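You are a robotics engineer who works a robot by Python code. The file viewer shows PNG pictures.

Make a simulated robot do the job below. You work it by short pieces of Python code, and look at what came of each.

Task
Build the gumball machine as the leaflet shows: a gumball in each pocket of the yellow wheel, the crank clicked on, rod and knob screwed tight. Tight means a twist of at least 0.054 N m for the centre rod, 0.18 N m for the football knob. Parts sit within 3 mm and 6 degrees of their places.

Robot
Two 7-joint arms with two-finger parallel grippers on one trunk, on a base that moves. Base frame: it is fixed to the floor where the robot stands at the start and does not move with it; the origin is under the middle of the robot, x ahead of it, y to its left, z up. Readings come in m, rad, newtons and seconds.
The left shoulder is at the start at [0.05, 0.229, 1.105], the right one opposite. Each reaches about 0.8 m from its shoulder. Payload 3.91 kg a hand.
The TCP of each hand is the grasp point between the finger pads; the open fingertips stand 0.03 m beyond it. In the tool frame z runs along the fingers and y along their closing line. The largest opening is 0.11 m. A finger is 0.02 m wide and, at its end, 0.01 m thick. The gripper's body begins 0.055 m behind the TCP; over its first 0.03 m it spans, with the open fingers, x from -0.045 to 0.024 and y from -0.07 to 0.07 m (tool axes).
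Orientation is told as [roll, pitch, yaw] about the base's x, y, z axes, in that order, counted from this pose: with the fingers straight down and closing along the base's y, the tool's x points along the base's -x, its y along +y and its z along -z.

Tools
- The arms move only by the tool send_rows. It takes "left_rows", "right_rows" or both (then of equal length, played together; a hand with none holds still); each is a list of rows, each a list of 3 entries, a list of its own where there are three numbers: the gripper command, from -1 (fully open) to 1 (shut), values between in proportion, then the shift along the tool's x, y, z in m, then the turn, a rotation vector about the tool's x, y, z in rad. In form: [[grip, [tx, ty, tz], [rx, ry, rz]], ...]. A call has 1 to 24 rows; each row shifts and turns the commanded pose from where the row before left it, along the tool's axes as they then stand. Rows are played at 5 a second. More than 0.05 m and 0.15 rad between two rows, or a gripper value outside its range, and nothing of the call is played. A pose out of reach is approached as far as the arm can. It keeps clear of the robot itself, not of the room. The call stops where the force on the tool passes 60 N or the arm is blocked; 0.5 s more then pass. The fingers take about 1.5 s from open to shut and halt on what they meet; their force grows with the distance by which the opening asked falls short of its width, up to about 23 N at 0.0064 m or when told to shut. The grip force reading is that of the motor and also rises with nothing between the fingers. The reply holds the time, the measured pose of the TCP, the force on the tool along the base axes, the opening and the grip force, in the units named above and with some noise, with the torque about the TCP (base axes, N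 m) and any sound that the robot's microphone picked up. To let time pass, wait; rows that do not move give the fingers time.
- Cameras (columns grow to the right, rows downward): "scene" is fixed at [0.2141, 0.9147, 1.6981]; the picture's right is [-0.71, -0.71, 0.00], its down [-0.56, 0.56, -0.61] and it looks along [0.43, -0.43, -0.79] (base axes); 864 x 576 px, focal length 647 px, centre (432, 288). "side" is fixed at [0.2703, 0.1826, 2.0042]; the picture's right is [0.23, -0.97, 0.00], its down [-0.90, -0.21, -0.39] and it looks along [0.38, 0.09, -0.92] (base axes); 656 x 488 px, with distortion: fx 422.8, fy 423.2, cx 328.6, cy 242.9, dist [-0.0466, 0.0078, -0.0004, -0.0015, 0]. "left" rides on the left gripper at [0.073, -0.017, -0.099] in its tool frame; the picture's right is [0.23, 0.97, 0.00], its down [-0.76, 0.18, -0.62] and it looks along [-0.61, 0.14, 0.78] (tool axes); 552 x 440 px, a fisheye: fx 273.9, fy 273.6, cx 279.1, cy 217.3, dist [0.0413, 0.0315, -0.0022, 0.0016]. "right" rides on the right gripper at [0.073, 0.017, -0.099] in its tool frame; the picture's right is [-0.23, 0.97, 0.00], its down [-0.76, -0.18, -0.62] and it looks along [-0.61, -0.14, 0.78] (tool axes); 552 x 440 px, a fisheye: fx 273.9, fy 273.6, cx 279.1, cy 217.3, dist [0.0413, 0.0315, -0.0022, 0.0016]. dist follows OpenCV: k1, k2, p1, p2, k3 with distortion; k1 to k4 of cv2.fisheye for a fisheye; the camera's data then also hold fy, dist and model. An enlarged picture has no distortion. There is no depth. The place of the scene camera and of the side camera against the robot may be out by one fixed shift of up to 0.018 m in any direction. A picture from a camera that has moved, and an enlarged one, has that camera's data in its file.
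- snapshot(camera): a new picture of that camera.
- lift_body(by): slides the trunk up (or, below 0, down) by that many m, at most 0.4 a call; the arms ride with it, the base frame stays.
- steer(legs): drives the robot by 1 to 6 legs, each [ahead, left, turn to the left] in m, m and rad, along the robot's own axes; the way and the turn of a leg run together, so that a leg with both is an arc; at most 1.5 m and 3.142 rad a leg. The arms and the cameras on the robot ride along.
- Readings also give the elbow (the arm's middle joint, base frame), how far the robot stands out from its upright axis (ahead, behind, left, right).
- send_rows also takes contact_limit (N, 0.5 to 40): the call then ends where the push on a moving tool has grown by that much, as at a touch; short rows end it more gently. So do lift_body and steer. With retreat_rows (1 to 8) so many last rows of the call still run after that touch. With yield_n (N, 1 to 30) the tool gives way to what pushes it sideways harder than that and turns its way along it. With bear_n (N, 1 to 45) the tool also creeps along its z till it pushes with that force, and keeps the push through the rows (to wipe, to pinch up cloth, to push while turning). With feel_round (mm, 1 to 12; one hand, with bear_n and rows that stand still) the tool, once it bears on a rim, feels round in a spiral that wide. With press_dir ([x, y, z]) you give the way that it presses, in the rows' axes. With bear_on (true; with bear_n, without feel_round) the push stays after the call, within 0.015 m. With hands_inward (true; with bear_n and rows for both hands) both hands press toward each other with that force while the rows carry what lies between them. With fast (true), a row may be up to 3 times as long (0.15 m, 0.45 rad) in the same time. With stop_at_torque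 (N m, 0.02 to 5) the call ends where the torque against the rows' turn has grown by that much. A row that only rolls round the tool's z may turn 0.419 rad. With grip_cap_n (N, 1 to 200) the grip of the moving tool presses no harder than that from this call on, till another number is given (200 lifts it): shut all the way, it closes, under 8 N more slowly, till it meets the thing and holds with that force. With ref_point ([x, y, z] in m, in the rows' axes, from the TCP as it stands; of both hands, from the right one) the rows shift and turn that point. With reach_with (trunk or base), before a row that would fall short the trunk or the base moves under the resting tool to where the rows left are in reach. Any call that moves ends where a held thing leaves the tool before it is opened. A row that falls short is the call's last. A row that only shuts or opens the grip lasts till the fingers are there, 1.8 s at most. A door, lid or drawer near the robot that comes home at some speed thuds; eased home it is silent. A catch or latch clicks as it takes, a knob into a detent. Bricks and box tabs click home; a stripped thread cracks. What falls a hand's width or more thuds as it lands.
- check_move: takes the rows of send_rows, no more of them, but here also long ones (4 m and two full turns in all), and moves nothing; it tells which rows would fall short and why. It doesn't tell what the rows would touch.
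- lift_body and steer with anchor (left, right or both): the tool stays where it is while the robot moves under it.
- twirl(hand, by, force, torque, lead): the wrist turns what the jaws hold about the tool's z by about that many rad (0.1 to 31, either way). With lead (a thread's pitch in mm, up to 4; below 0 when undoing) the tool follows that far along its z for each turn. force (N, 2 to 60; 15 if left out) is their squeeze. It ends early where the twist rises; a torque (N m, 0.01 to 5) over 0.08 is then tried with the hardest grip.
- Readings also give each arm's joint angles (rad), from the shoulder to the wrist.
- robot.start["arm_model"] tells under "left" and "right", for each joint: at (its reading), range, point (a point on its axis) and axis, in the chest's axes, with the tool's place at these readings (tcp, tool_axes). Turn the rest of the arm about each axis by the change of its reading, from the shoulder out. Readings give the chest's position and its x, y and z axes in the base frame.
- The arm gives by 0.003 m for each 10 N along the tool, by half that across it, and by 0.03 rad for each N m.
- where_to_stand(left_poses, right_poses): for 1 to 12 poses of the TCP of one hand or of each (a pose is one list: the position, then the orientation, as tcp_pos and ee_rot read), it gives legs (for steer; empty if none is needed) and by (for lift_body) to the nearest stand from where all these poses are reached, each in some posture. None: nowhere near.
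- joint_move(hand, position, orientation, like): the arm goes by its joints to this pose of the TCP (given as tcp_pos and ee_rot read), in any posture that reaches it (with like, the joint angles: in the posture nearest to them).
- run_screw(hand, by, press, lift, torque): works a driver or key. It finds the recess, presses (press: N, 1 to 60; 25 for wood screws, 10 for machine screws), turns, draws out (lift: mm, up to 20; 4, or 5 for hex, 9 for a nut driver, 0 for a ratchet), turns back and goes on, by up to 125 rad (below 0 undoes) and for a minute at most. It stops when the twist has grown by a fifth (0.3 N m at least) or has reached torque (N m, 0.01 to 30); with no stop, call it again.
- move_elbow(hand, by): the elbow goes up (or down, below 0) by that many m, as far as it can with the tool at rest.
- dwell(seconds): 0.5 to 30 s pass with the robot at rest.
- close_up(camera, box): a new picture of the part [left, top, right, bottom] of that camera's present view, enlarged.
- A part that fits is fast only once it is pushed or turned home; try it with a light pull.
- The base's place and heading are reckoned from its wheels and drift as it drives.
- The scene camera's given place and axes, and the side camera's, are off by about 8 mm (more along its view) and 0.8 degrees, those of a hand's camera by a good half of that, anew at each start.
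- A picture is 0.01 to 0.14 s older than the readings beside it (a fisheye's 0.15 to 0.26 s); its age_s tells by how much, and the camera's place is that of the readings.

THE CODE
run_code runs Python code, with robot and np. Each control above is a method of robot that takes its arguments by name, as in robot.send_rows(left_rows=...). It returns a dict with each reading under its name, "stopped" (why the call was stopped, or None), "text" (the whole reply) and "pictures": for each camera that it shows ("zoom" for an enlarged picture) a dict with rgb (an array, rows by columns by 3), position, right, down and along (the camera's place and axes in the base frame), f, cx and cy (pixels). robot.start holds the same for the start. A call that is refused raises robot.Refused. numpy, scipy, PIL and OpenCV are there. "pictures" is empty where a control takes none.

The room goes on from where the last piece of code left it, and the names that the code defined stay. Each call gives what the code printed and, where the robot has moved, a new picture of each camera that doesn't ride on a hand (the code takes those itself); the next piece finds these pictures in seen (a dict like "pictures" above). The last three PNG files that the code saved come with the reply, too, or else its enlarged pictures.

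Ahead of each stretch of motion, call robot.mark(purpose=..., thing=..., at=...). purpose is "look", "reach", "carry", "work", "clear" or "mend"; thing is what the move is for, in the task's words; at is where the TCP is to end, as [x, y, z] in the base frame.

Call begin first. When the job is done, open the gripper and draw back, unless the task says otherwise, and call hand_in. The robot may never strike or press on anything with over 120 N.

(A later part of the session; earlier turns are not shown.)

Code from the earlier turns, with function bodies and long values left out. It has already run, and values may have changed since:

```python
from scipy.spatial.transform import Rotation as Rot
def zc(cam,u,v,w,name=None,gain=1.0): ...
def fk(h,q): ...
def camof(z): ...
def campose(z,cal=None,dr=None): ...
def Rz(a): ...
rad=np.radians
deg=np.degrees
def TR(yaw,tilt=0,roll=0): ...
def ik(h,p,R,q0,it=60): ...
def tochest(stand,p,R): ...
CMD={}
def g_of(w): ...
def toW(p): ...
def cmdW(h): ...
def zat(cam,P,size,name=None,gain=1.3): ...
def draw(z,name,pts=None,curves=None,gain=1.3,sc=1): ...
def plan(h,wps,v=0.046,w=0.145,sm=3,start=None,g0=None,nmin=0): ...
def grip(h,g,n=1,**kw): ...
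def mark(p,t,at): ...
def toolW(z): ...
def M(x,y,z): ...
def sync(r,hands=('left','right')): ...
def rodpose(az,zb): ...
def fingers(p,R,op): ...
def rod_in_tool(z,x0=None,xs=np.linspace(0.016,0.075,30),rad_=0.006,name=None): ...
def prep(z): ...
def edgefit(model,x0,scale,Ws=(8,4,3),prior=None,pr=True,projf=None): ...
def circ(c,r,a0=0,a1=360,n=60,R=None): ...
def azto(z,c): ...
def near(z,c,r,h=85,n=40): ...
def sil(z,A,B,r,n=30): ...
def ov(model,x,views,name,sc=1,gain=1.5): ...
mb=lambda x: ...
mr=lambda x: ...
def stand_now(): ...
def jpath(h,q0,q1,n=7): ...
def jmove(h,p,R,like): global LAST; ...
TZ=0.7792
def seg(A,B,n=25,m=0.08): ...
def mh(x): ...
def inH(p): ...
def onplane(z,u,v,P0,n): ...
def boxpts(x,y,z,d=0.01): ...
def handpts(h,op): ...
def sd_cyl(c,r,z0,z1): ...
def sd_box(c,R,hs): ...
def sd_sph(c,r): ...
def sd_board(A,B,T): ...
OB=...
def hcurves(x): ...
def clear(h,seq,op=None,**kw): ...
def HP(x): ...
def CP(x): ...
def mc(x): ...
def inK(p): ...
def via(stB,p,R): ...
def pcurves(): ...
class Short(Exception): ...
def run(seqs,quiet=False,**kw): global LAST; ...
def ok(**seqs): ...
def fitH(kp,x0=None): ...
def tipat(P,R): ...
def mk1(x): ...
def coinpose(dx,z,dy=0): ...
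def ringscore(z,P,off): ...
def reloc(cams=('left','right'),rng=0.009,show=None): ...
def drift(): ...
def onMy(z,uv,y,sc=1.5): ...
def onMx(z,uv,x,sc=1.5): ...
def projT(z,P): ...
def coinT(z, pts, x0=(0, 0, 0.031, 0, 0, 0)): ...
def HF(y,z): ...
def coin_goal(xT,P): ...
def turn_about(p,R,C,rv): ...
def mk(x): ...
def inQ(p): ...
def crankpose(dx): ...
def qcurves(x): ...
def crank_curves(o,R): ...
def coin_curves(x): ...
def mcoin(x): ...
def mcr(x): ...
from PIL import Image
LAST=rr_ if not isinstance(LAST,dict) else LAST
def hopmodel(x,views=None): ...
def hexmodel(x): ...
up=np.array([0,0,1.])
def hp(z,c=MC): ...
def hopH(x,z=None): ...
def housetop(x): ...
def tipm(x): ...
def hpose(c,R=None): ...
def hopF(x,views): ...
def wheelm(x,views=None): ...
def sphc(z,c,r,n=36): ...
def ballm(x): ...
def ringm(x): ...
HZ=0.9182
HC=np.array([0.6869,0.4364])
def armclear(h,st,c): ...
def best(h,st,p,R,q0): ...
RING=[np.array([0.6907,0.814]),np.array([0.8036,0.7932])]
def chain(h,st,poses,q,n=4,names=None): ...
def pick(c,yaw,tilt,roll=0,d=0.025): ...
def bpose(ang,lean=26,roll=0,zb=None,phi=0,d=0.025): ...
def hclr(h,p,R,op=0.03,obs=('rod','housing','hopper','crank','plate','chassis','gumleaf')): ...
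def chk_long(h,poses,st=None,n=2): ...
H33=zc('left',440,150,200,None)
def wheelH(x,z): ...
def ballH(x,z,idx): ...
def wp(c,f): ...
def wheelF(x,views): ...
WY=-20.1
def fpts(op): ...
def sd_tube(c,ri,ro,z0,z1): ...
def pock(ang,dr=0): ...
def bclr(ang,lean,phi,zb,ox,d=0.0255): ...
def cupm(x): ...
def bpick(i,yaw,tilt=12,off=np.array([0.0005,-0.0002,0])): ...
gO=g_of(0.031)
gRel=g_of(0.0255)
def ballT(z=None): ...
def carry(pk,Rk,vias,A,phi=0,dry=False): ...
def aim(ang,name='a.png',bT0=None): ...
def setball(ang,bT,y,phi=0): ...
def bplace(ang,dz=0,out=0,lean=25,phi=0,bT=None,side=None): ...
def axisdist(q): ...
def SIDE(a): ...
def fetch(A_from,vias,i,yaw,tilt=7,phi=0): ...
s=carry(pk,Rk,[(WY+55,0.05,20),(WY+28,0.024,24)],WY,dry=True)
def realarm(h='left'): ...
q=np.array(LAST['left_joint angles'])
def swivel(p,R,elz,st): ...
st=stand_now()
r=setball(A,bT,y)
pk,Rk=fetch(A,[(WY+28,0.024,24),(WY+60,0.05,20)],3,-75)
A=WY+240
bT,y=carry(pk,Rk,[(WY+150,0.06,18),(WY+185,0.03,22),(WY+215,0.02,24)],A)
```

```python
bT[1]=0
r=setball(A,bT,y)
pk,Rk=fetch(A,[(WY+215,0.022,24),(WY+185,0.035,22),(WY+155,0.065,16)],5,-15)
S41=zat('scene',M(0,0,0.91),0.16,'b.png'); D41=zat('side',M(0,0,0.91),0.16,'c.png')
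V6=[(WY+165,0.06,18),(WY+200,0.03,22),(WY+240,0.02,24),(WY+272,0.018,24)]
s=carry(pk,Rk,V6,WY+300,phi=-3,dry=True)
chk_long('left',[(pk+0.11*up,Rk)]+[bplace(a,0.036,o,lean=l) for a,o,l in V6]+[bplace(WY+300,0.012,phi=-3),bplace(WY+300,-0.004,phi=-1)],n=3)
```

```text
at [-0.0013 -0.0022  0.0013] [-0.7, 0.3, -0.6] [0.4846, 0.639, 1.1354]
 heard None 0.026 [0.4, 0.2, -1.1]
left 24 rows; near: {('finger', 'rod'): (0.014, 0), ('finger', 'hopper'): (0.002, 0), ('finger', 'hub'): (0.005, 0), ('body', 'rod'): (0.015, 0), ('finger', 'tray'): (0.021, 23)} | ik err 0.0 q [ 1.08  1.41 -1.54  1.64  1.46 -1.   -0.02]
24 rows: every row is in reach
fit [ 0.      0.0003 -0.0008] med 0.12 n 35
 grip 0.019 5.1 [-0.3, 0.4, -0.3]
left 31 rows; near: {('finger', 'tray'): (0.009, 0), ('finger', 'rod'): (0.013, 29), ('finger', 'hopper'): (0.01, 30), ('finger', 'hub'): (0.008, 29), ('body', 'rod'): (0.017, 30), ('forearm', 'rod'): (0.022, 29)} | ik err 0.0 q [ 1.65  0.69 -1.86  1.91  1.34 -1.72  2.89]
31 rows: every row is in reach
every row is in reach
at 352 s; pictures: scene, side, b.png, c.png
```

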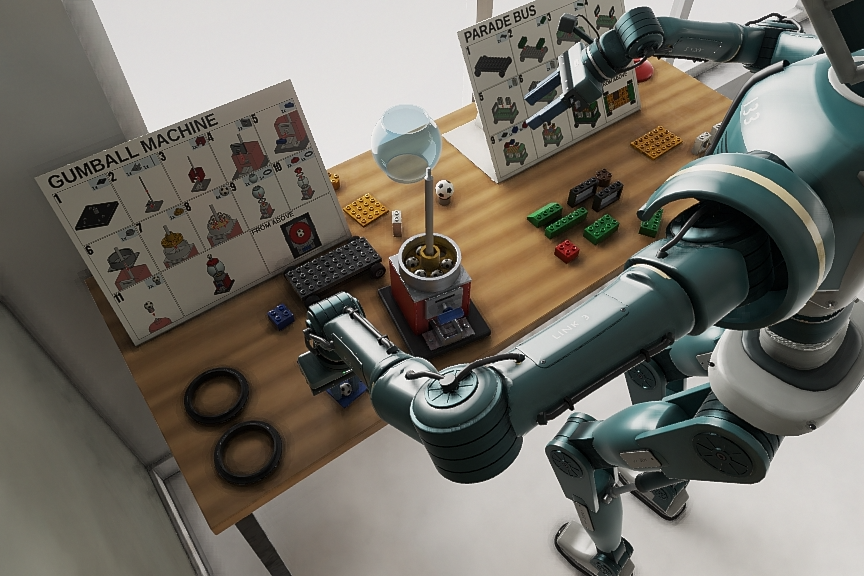

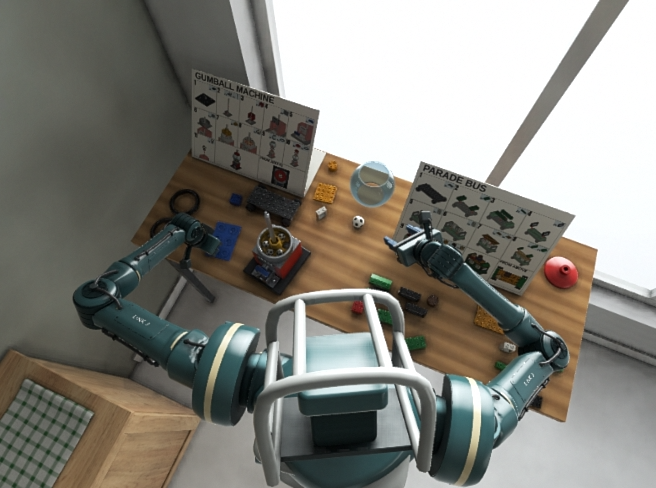

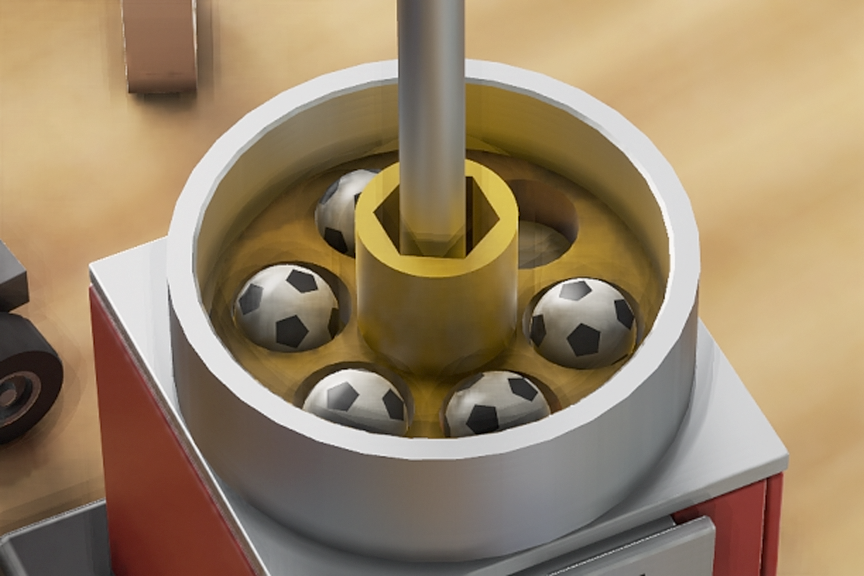

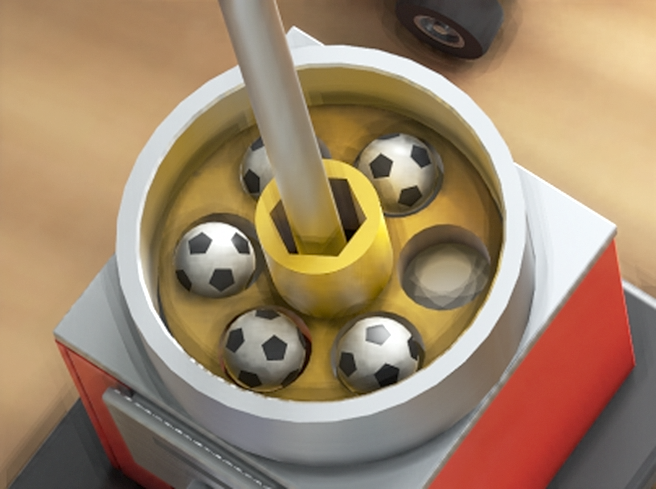

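```python
mark('carry','gumball',bplace(WY+300)[0])
r=run({'left':s[:24]})
st=stand_now()
def fore(q,st):
    c=fk('left',np.array(q))[3]; Q=Rz(rad(st[2])); W=np.array(st)[[0,1,3]]+c@Q.T
    f=W[4]+np.outer(np.linspace(-0.3,1,40),W[5]-W[4]); d=OB['rod'](f); return round(float(d.min()),3),round(float(np.linspace(-0.3,1,40)[d.argmin()]),2)
print(fore(r['left_joint angles'],st), swivel(*bplace(WY+300,phi=-3),r['left_elbow'][2],st))
o=ik('left',*tochest(st,*bplace(WY+300,phi=-3)),np.array(r['left_joint angles']),it=4); print(o[0].round(2),o[1],fore(o[0],st))
assert fore(o[0],st)[0]>0.048
r=run({'left':s[24:]}); sync(r)
print(fore(r['left_joint angles'],st))
A=WY+300
bT,y=aim(A)
z2=zat('right',[0.66,0.42,1.05],0.3,'c.png')
```

```text
t 356.8 stopped: None
  left W [0.6676 0.3816 0.9837] F [0.5, -0.3, 0.3] T [-0.03, -0.03, -0.01] open 0.0189 gf 6.2  dcmd mm [-1.3 -3.5  1. ] rot [ 0.003 -0.004 -0.002]
     q [1.497, 0.771, -1.6, 2.121, 1.201, -1.855, 2.566] elb [0.5445, 0.5899, 1.1688]
  TEXT: left joints allow a turn about the tool's z of: [5.585, -0.524]
(0.099, 0.47) (array([0.555, 0.587, 1.169]), 0.063, np.float64(0.67))
[ 1.42  0.72 -1.61  1.91  1.2  -1.87  2.84] 1.5976294710404912e-09 (0.053, 0.47)
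t 358.3 stopped: None
  left W [0.6892 0.3961 0.9621] F [0.2, -0.1, -0.4] T [0.0, -0.01, -0.02] open 0.0189 gf 6.6  dcmd mm [-1.1 -0.6  2.6] rot [-0.003 -0.004  0.001]
     q [1.497, 0.716, -1.656, 1.925, 1.258, -1.862, 2.866] elb [0.5566, 0.5798, 1.168]
  TEXT: left joints allow a turn about the tool's z of: [5.934, -0.175]
(0.066, 0.47)
ball in tool mm [ 1.3  0.7 26.3] machine offset mm [-2.4  1.8 -0.8] to go [ -0.2   4.5 -14.2] clr 2.0 2.0
at 358 s; pictures: scene, side, a.png, c.png
```

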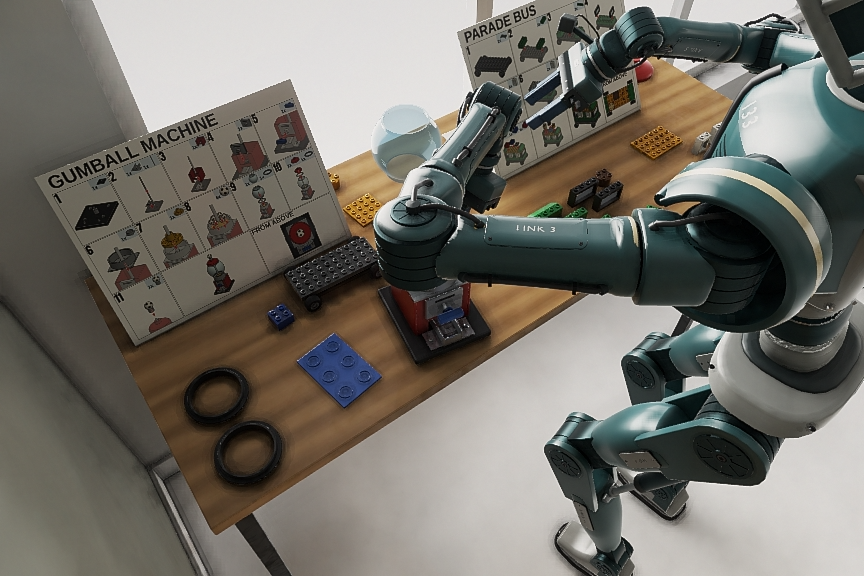

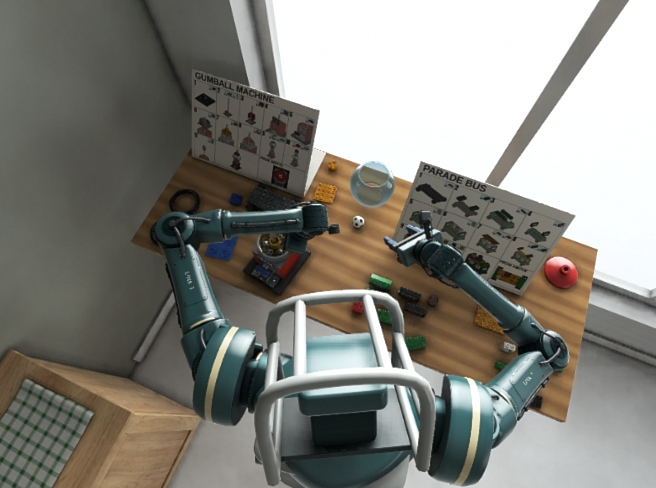

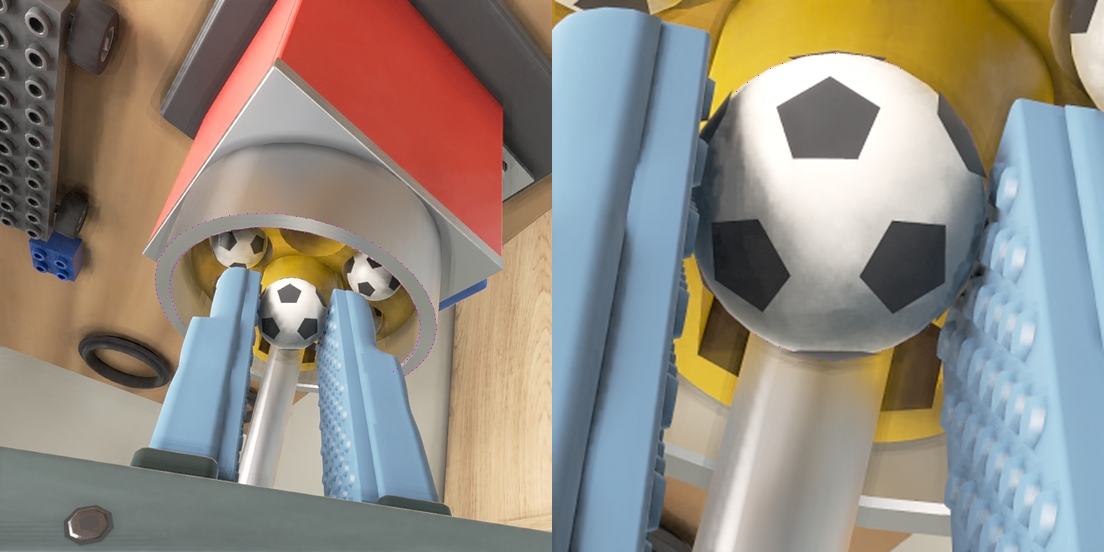

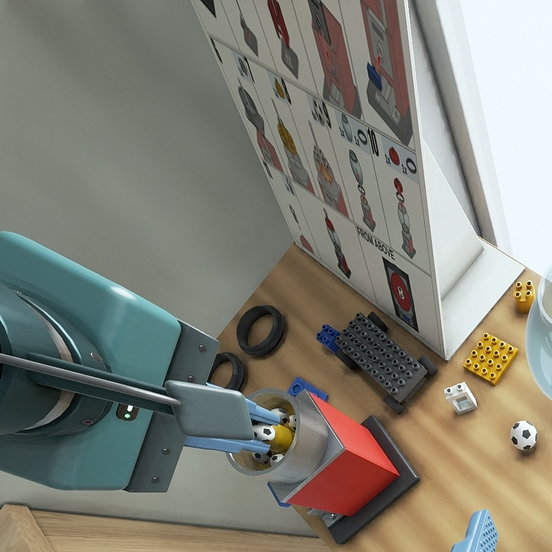

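```python
bT[1]=0.2*bT[1]
r=setball(A,bT,y,phi=-3)
H42=zc('left',272,165,200,'b.png',gain=1.5)
def ringP(x,views,cs):
    zt,zf,zl,ri,ro,rf=x[:6]; out=[]
    for z,off in views:
        pc=campose(z)[0]
        for c in cs:
            c=np.array(c)+off[:2]; a=deg(np.arctan2(c[1]-pc[1],c[0]-pc[0])); dz=off[2]
            out+=[(z,circ([*c,zt+dz],ri)),(z,circ([*c,zt+dz],ro,a+100,a+260,30)),(z,circ([*c,zf+dz],rf,a+95,a+265,40)),(z,circ([*c,zl+dz],rf,a+110,a+250,30)),(z,circ([*c,TZ+dz],ri,a-50,a+50,25)),(z,circ([*c,TZ+dz],ro,a+150,a+210,25))]
    return out
x0=[0.7942,0.7882,0.7852,0.0394,0.0425,0.0493,0.0008,-0.0003,-0.0003]
m=lambda x:ringP(x,[(H33,np.array(x[6:9]))],RING[:1])
zz=dict(H33); 
draw(H33,'a.png',curves=[C for _,C in m(x0)],gain=4,sc=2.5)
im=Image.open('a.png').crop((300,250,1180,930)); im.save('a.png')
```

```text
at [ 0.0004 -0.0004 -0.0005] [0.6, 0.5, 0.3] [0.5509, 0.581, 1.1584]
 heard None 0.0257 [-0.8, 0.1, -0.1]
at 361 s; pictures: scene, side, b.png, a.png
```

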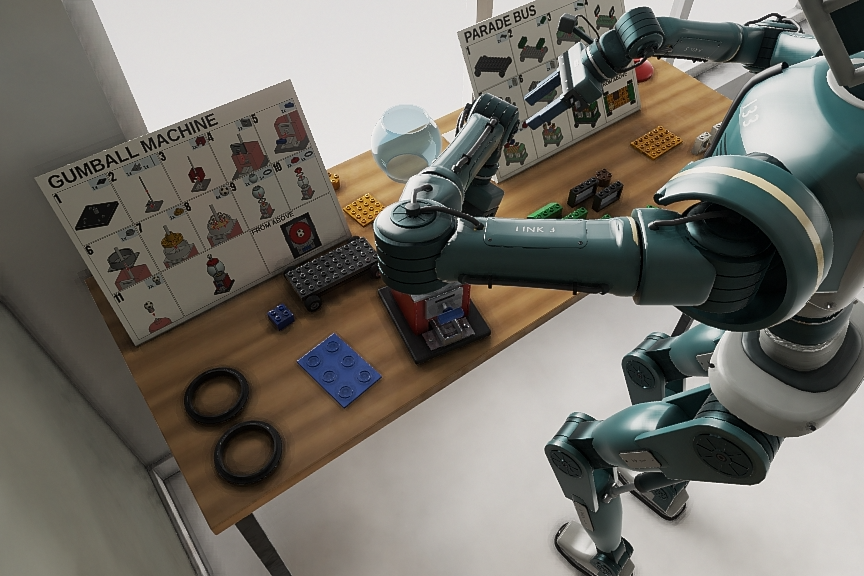

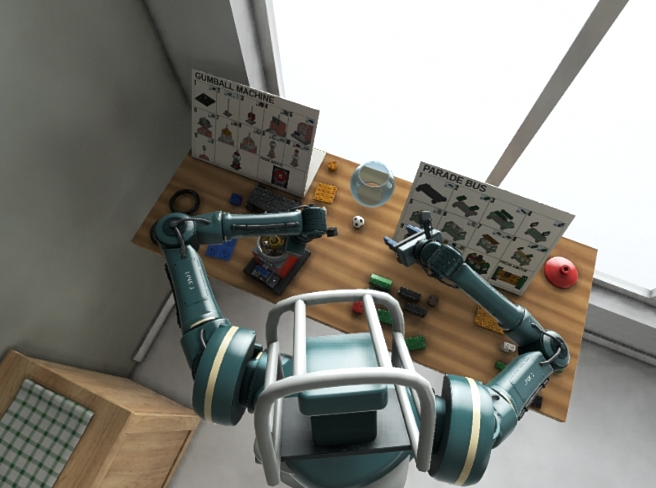

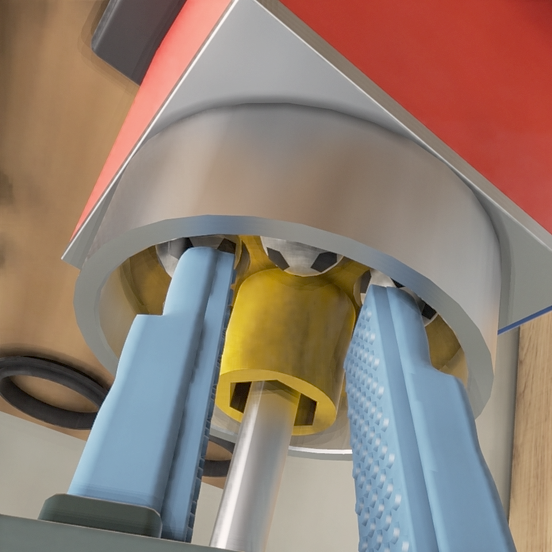

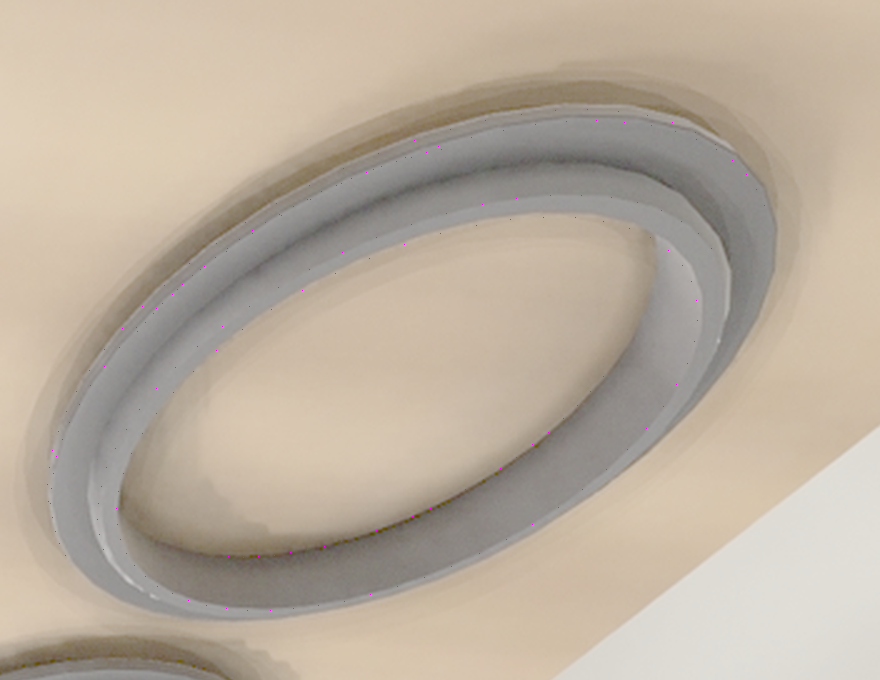

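```python
RT_=48; RY=5
RR1=TR(RY,RT_,0)
cornerT=np.array([0.01,0,0.031])
def ringpose(c,zcorner,R): return np.array([c[0],c[1],zcorner])-R@cornerT,R
pg,_=ringpose(RING[0],0.7815,RR1)
OB['ring2']=sd_cyl(RING[1],0.0493,TZ,0.794)
W=[(*bplace(A,0.016,0.004,phi=-3),gRel,0.012),(*bplace(A,0.034,0.018,phi=-3),gRel,0.025)]
W+=[(*bplace(a,0.036,o,lean=l),gO,0.04) for a,o,l in [(WY+272,0.02,24),(WY+240,0.025,24),(WY+205,0.04,24)]]
W+=[(np.array([0.60,0.56,0.95]),TR(RY,28,0),g_of(0.06),0.045),(pg+np.array([-0.03,-0.05,0.07]),TR(RY,42,0),-1,0.045),(pg+np.array([-0.004,0,0.03]),RR1,-1,0.025),(pg+0.016*up,RR1,-1,0.01)]
s=plan('left',W,w=0.14); s=s+[s[-1]]
clear('left',s,skip=('disc',)); ok(left=s)
mark('reach','ring',pg)
r=run({'left':s}); sync(r)
S43=zat('scene',M(0,0,0.91),0.16,None); D43=zat('side',M(0,0,0.91),0.16,'c.png')
H43=zc('left',275,175,300,None)
def ringH(x,z,c,dz0=0):
    return ringP([0.7932+dz0,0.7872+dz0,0.7852+dz0,0.0395,0.043,0.0493],[(z,np.array(x))],[c])[:4]
xr=edgefit(lambda x:ringH(x,H43,RING[0]),[0,0,0],[.001]*3,Ws=(8,5,3,2))
ov(lambda x:ringH(x,H43,RING[0]),xr,[H43],'a.png',sc=2,gain=2.5)
S44=zat('scene',[*RING[0],0.80],0.2,'b.png',gain=2)
```

```text
left 29 rows; near: {('finger', 'rod'): (0.014, 0), ('finger', 'hopper'): (0.003, 0), ('finger', 'hub'): (0.004, 0), ('body', 'rod'): (0.014, 0), ('forearm', 'rod'): (0.01, 0), ('finger', 'table'): (0.019, 28)} | ik err 0.2 q [-0.32  1.4  -0.28  1.25  2.56 -0.22 -1.12]
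29 rows: every row is in reach
t 370.0 stopped: None
  left W [0.6754 0.8123 0.8256] F [-0.5, 0.6, -0.7] T [0.01, -0.01, 0.03] open 0.1098 gf 0.2  dcmd mm [ 0.9 -0.3 -0.1] rot [-0.002  0.006 -0.006]
     q [-0.065, 1.471, -0.635, 1.255, -0.178, 0.195, 1.719] elb [0.3213, 0.6999, 1.1449]
  TEXT: left joints allow a turn about the tool's z of: [5.411, -1.571]
fit [-0.0012 -0.0007  0.0013] med 0.37 n 136
at 370 s; pictures: scene, side, c.png, a.png, b.png
```

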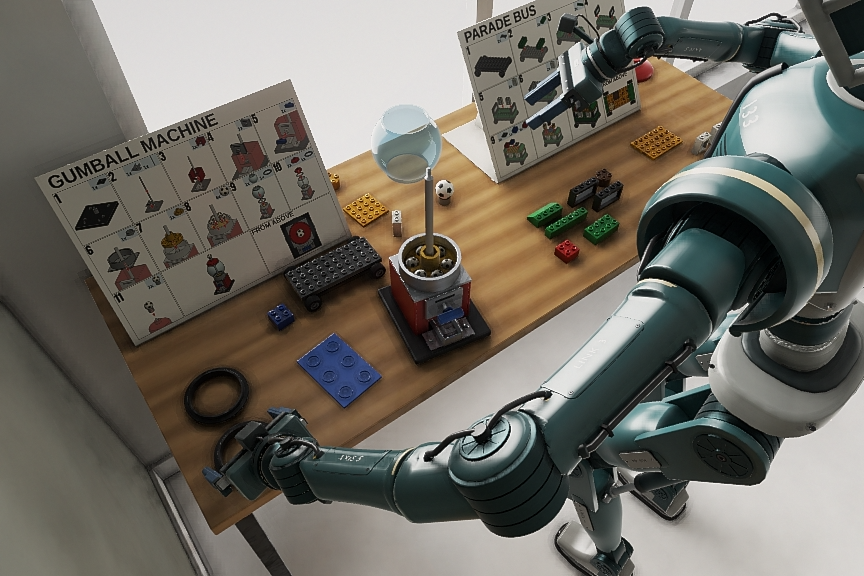

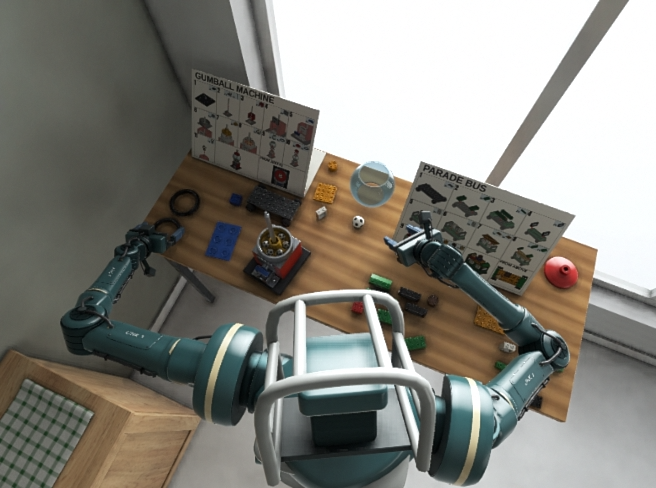

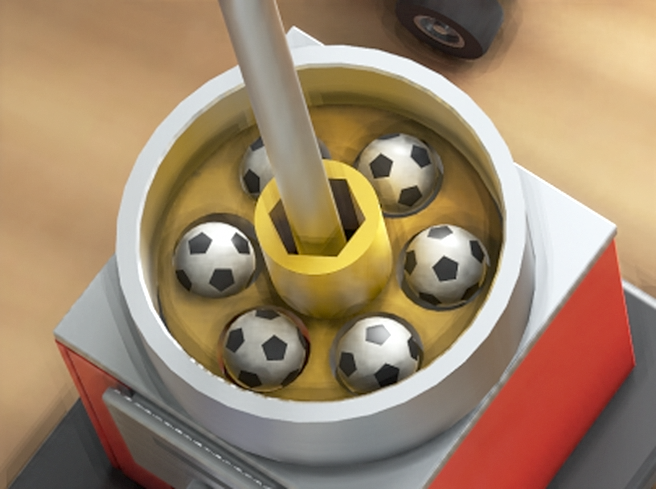

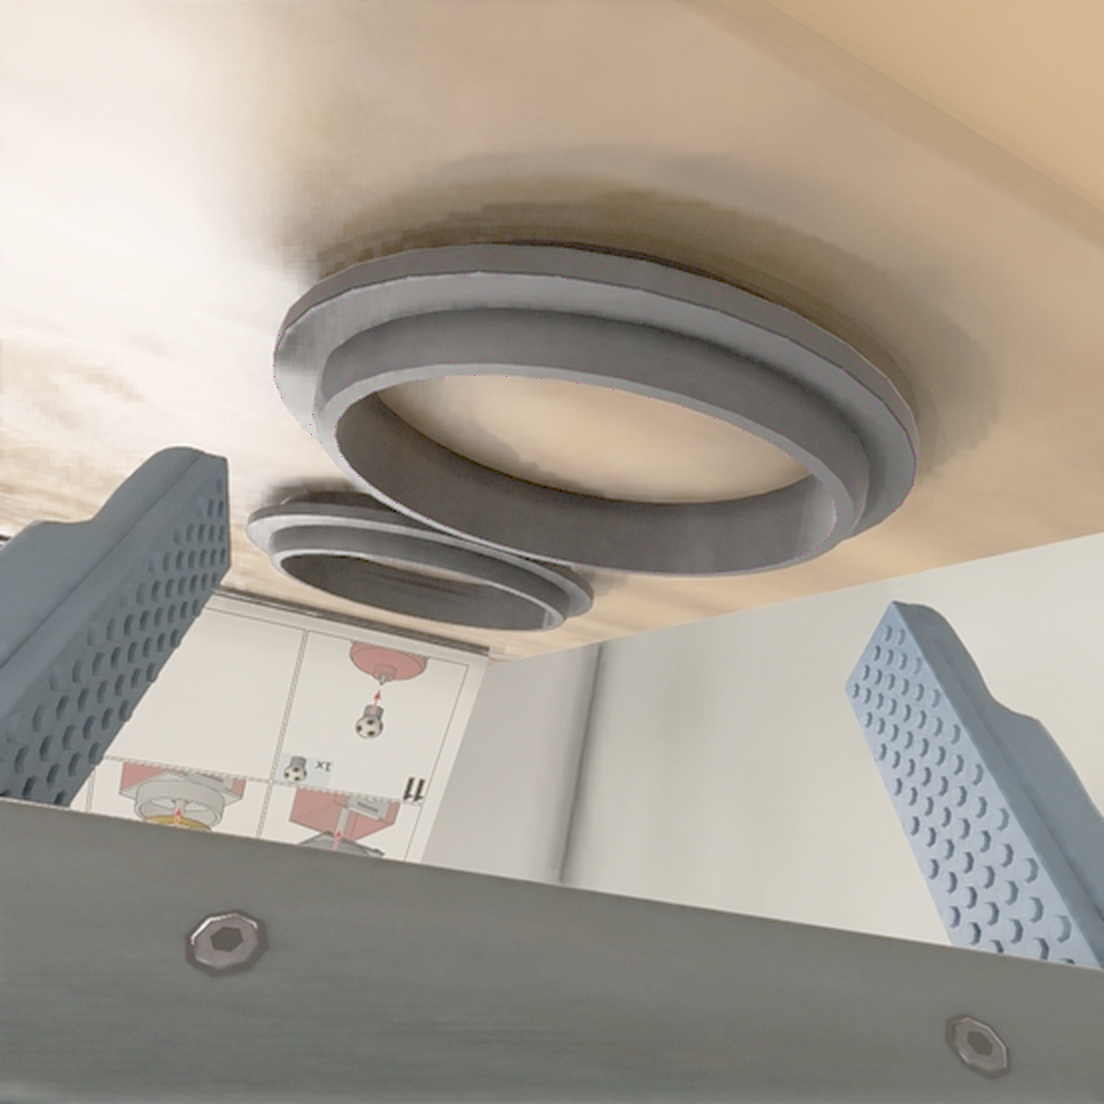

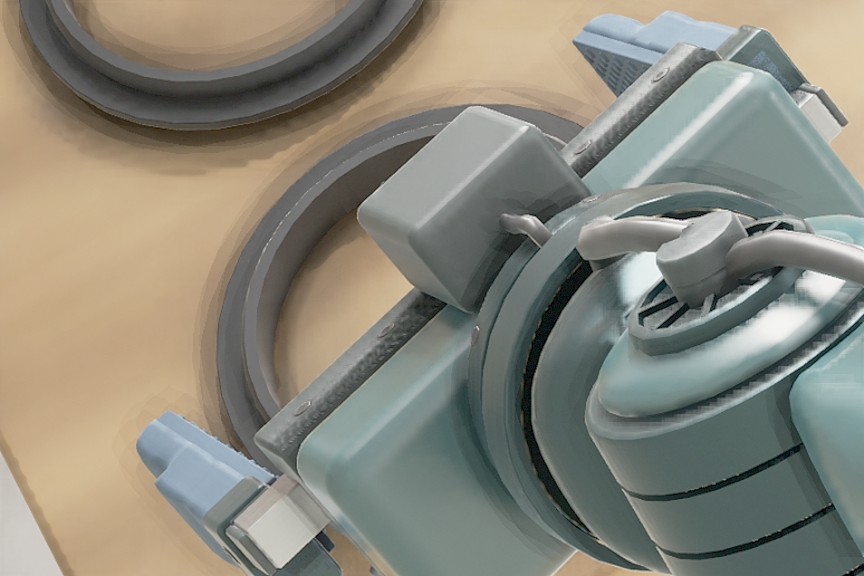

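```python
def ringH(x,z,c,dz0=0):
    return ringP([0.7942+dz0,0.7882+dz0,0.7852+dz0,0.0395,0.043,0.0493],[(z,np.array(x))],[c])[:4]
xr=edgefit(lambda x:ringH(x,H43,RING[0]),[0,0,0],[.001]*3,Ws=(8,5,3,2))
pg,_=ringpose(RING[0]+xr[:2]*0.7,0.7815+xr[2],RR1)
mark('reach','ring',pg)
s=plan('left',[(pg,RR1,-1,0.004)],sm=1)
r=run({'left':s},contact_limit=3)
H44=zc('left',275,190,330,None)
draw(H44,'a.png',gain=2.5,sc=1.5)
xr2=edgefit(lambda x:ringH(x,H44,RING[0]),xr,[.001]*3,Ws=(8,5,3,2))
p,R=toolW(H44) if False else cmdW('left')
print('contact in tool',R.T@(np.array([*RING[0],0.7867])+xr2-toW(r['left_tcp_pos'])))
```

```text
fit [-0.0014 -0.0007  0.0004] med 0.42 n 156
t 371.3 stopped: None
  left W [0.6729 0.8127 0.8095] F [0.2, 0.8, -0.4] T [-0.01, 0.0, 0.0] open 0.1098 gf 0.1  dcmd mm [-0.6  0.6 -0.5] rot [0.006 0.001 0.006]
     q [-0.073, 1.417, -0.614, 1.218, -0.175, 0.19, 1.672] elb [0.3207, 0.6917, 1.1284]
  TEXT: left joints allow a turn about the tool's z of: [5.411, -1.745]
fit [ 0.0002 -0.0021  0.0007] med 0.28 n 157
contact in tool [ 0.0044 -0.0024  0.0281]
at 371 s; pictures: scene, side, a.png
```

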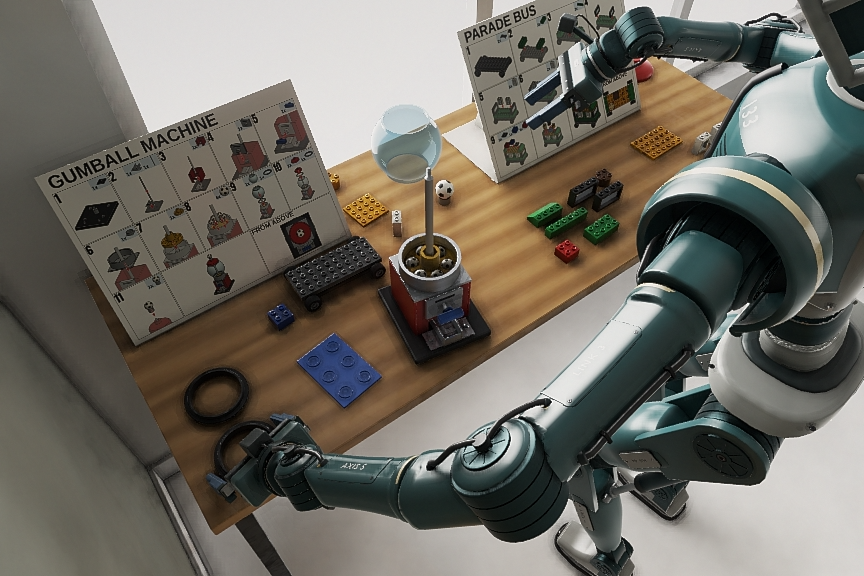

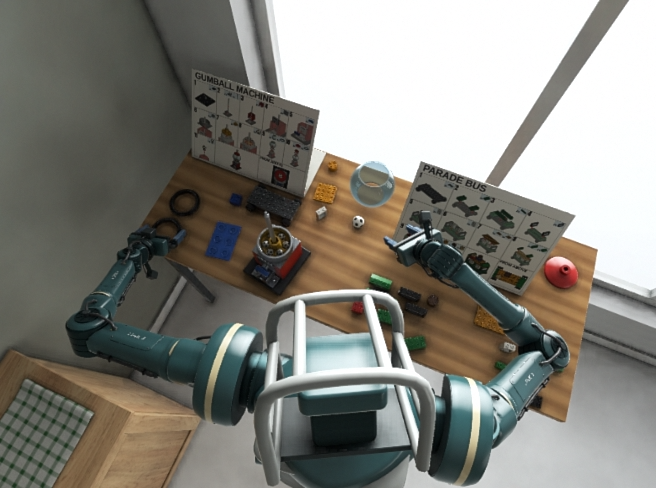

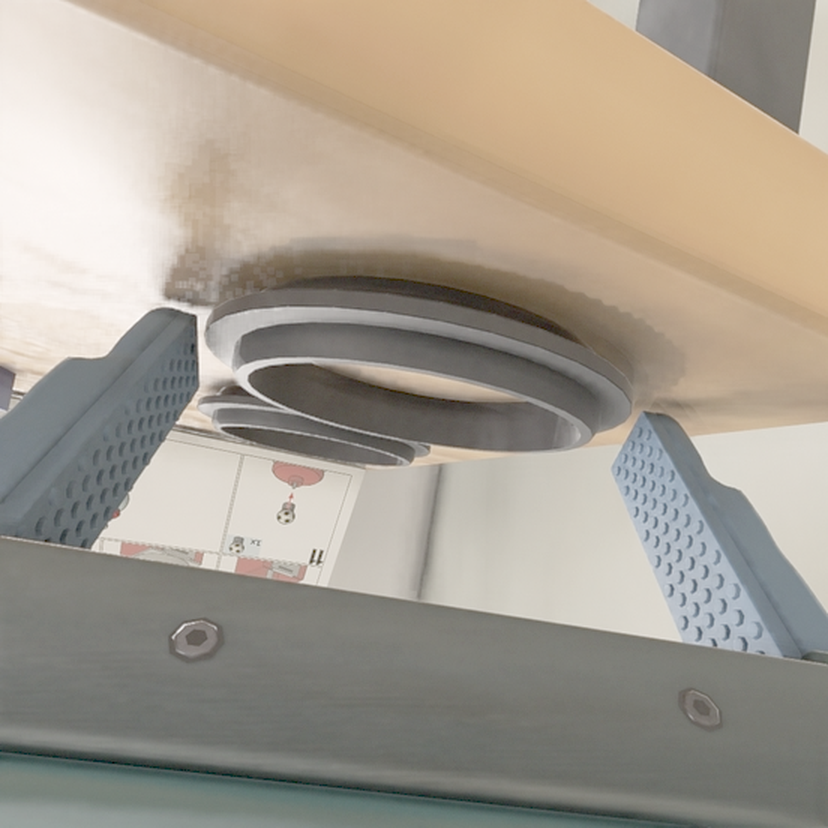

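```python
p,R=cmdW('left')
fw=Rz(rad(RY))[:,0]
gR=g_of(0.0935)
s=plan('left',[(p+0.0018*fw-0.0015*R[:,1],R,g_of(0.104),0.003)],sm=1)
r=run({'left':s},quiet=True)
r=grip('left',gR)
r=run({'left':[(CMD['left'][0],CMD['left'][1],gR)]},quiet=True); sync(r)
H45=zc('left',275,190,330,None)
def ringF(x,views,top=True):
    C=np.array(x[:3]); Q=Rot.from_rotvec([rad(x[3]),rad(x[4]),0]).as_matrix()   # centre of the flange's underside
    out=[]
    for z in views:
        pc=campose(z)[0]; a=deg(np.arctan2(C[1]-pc[1],C[0]-pc[0]))
        L=[circ([0,0,0.009],0.0395),circ([0,0,0.009],0.043,a+100,a+260,30),circ([0,0,0.003],0.0493,a+95,a+265,40),circ([0,0,0],0.0493,a+110,a+250,30)]
        if camof(z) in ('scene','side'): L+=[circ([0,0,0.003],0.0493,a-70,a+70,30),circ([0,0,-0.006],0.0395,a-50,a+50,25)]
        out+=[(z,C+P@Q.T) for P in L]
    return out
x=edgefit(lambda x:ringF(x,[H45]),[*RING[0],0.7855,0,0],[.001]*3+[1,1],Ws=(8,5,3,2))
ov(lambda x:ringF(x,[H45]),x,[H45],'a.png',sc=1.5,gain=2.5)
p0,R0=cmdW('left'); rT=R0.T@(x[:3]-p0); print(rT)
```

```text
t 372.7 stopped: None
  left W [0.6759 0.812  0.8089] F [-0.3, -0.8, 2.1] T [0.05, 0.02, -0.04] open 0.0951 gf 6.5  dcmd mm [ 0.5  1.3 -1.1] rot [ 0.008 -0.002  0.005]
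     q [-0.059, 1.417, -0.627, 1.222, -0.183, 0.185, 1.681] elb [0.324, 0.6994, 1.1259]
  TEXT: left joints allow a turn about the tool's z of: [5.411, -1.745]
fit [0.6913 0.8128 0.7851 0.0674 0.0699] med 0.4 n 160
[0.0068 0.0001 0.0279]
at 373 s; pictures: scene, side, a.png
```

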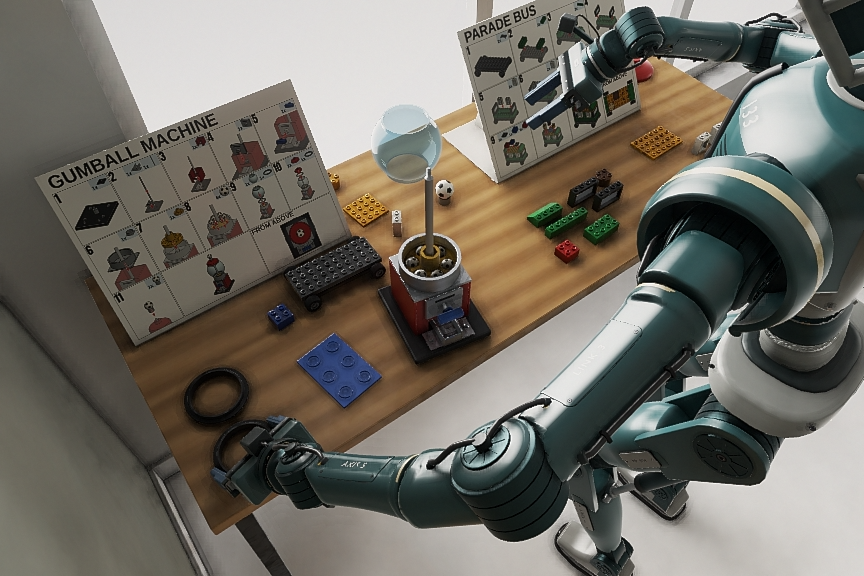

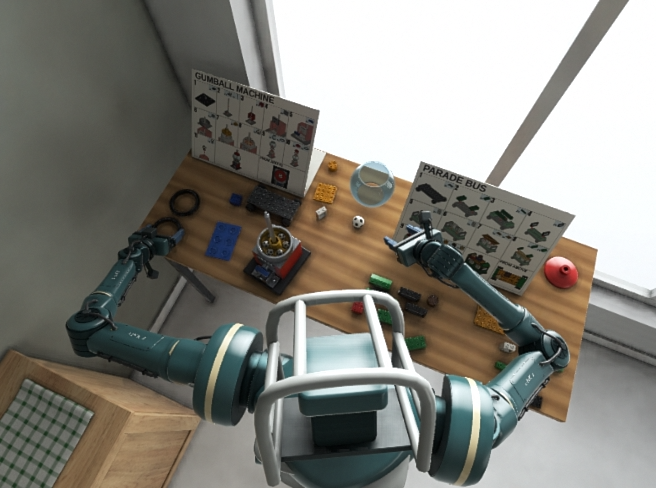

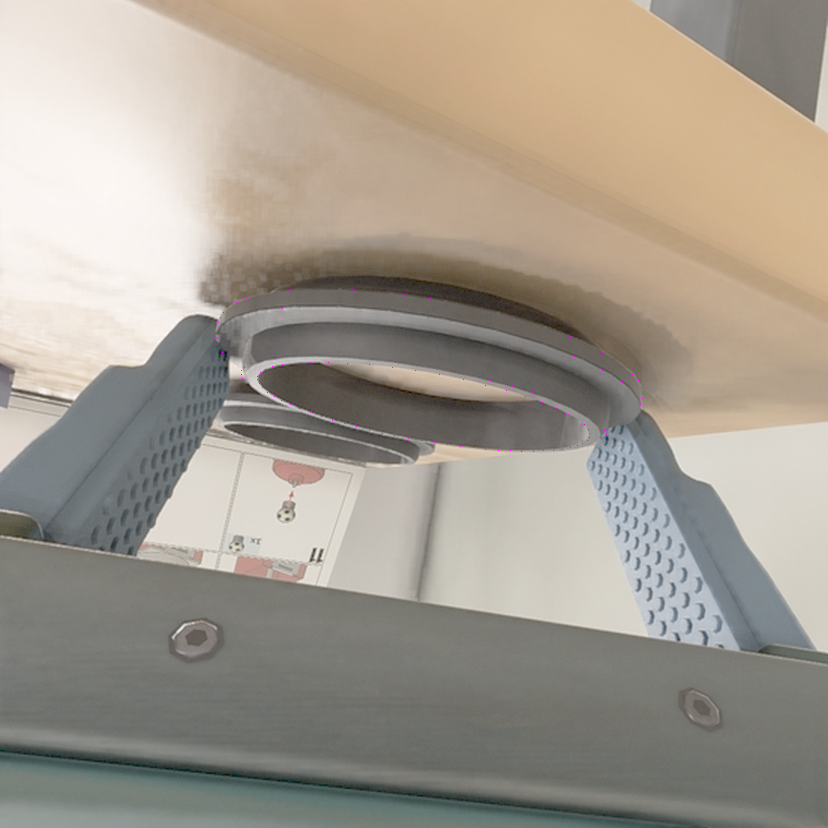

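```python
za=zc('left',196,157,60,None); zb=zc('left',362,192,60,None)
c=x[:3]
for z_,n in ((za,'a.png'),(zb,'b.png')):
    pads=[]
    for sg in (1,-1):
        Q=np.array([[0.01,sg*0.0476,0.01],[0.01,sg*0.0476,0.031],[-0.01,sg*0.0476,0.031],[-0.01,sg*0.0476,0.01]])
        for i in range(3): pads.append(seg(p0+R0@Q[i],p0+R0@Q[i+1],60,0))
    draw(z_,n,pts={'c':c+0.0493*R0[:,1]+[0,0,0.0015],'d':c-0.0493*R0[:,1]+[0,0,0.0015]},curves=pads,gain=2.5,sc=1.4)
z=zat('scene',[0.69,0.86,0.79],0.07,'c.png',gain=2)
```

```text
at 373 s; pictures: a.png, b.png, c.png
```

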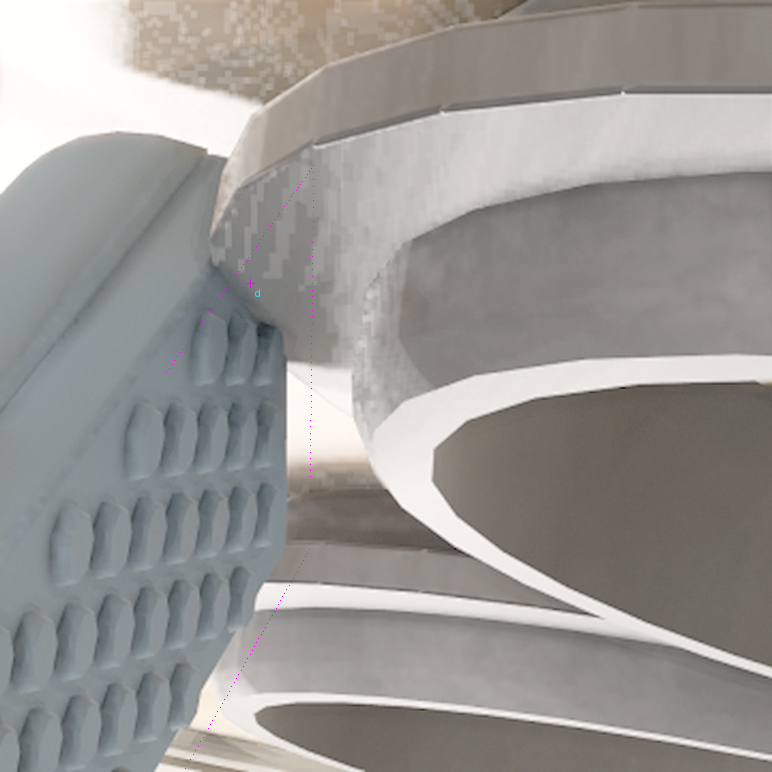

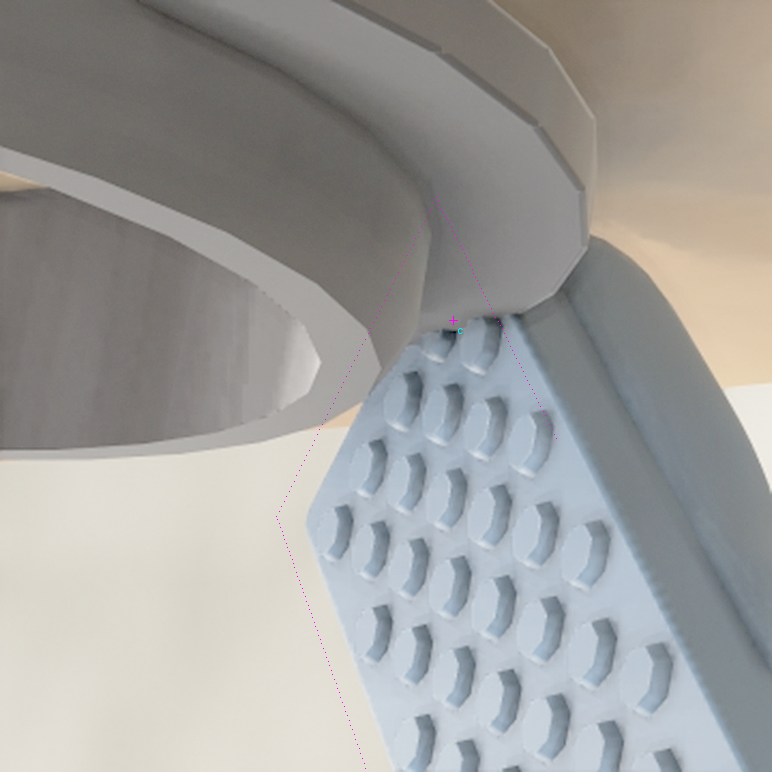

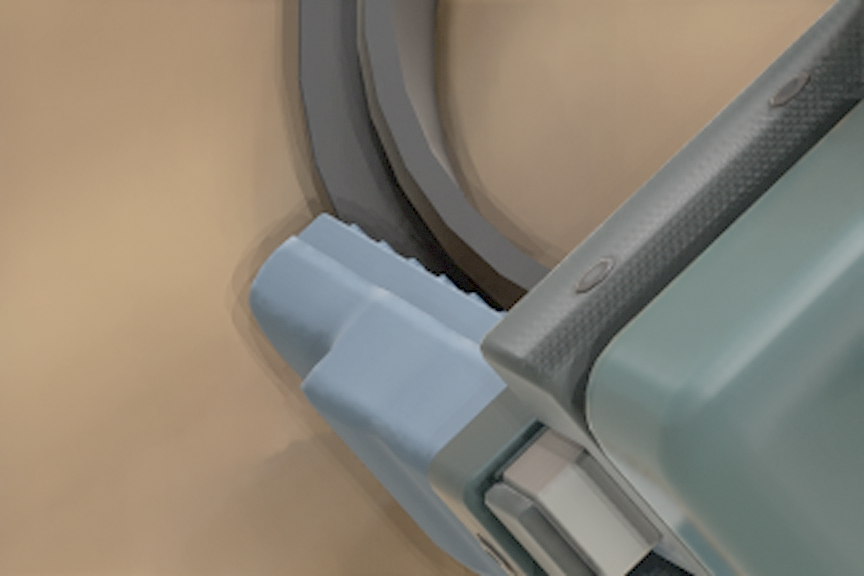

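```python
def rp(c,yaw):
    R=Rz(rad(yaw-RY))@R0; return np.array(c)-R@rT,R
mark('carry','ring',rp([*HC,HZ],-45)[0])
s=plan('left',[(p0+0.025*up,R0,gR,0.009)]); s=s+[s[-1]]
r=run({'left':s}); sync(r)
H46=zc('left',275,190,330,None)
p1,R1=cmdW('left')
x=edgefit(lambda x:ringF(x,[H46]),[*(p1+R1@rT),0,0],[.001]*3+[1,1],Ws=(10,6,3,2))
ov(lambda x:ringF(x,[H46]),x,[H46],'a.png',sc=1.5,gain=2.5); print(R1.T@(x[:3]-p1),rT)
```

```text
t 374.3 stopped: None
  left W [0.6739 0.8115 0.8349] F [0.5, 0.1, -0.4] T [0.0, 0.0, -0.02] open 0.095 gf 6.6  dcmd mm [-1.3  0.4  1.1] rot [-0.002  0.     0.001]
     q [-0.155, 1.504, -0.56, 1.293, -0.075, 0.171, 1.646] elb [0.3234, 0.7005, 1.1541]
  TEXT: left joints allow a turn about the tool's z of: [5.411, -1.571]
fit [ 0.6916  0.8137  0.8098 -0.0744  0.1447] med 0.25 n 158
[0.0066 0.0005 0.0291] [0.0068 0.0001 0.0279]
at 374 s; pictures: scene, side, a.png
```

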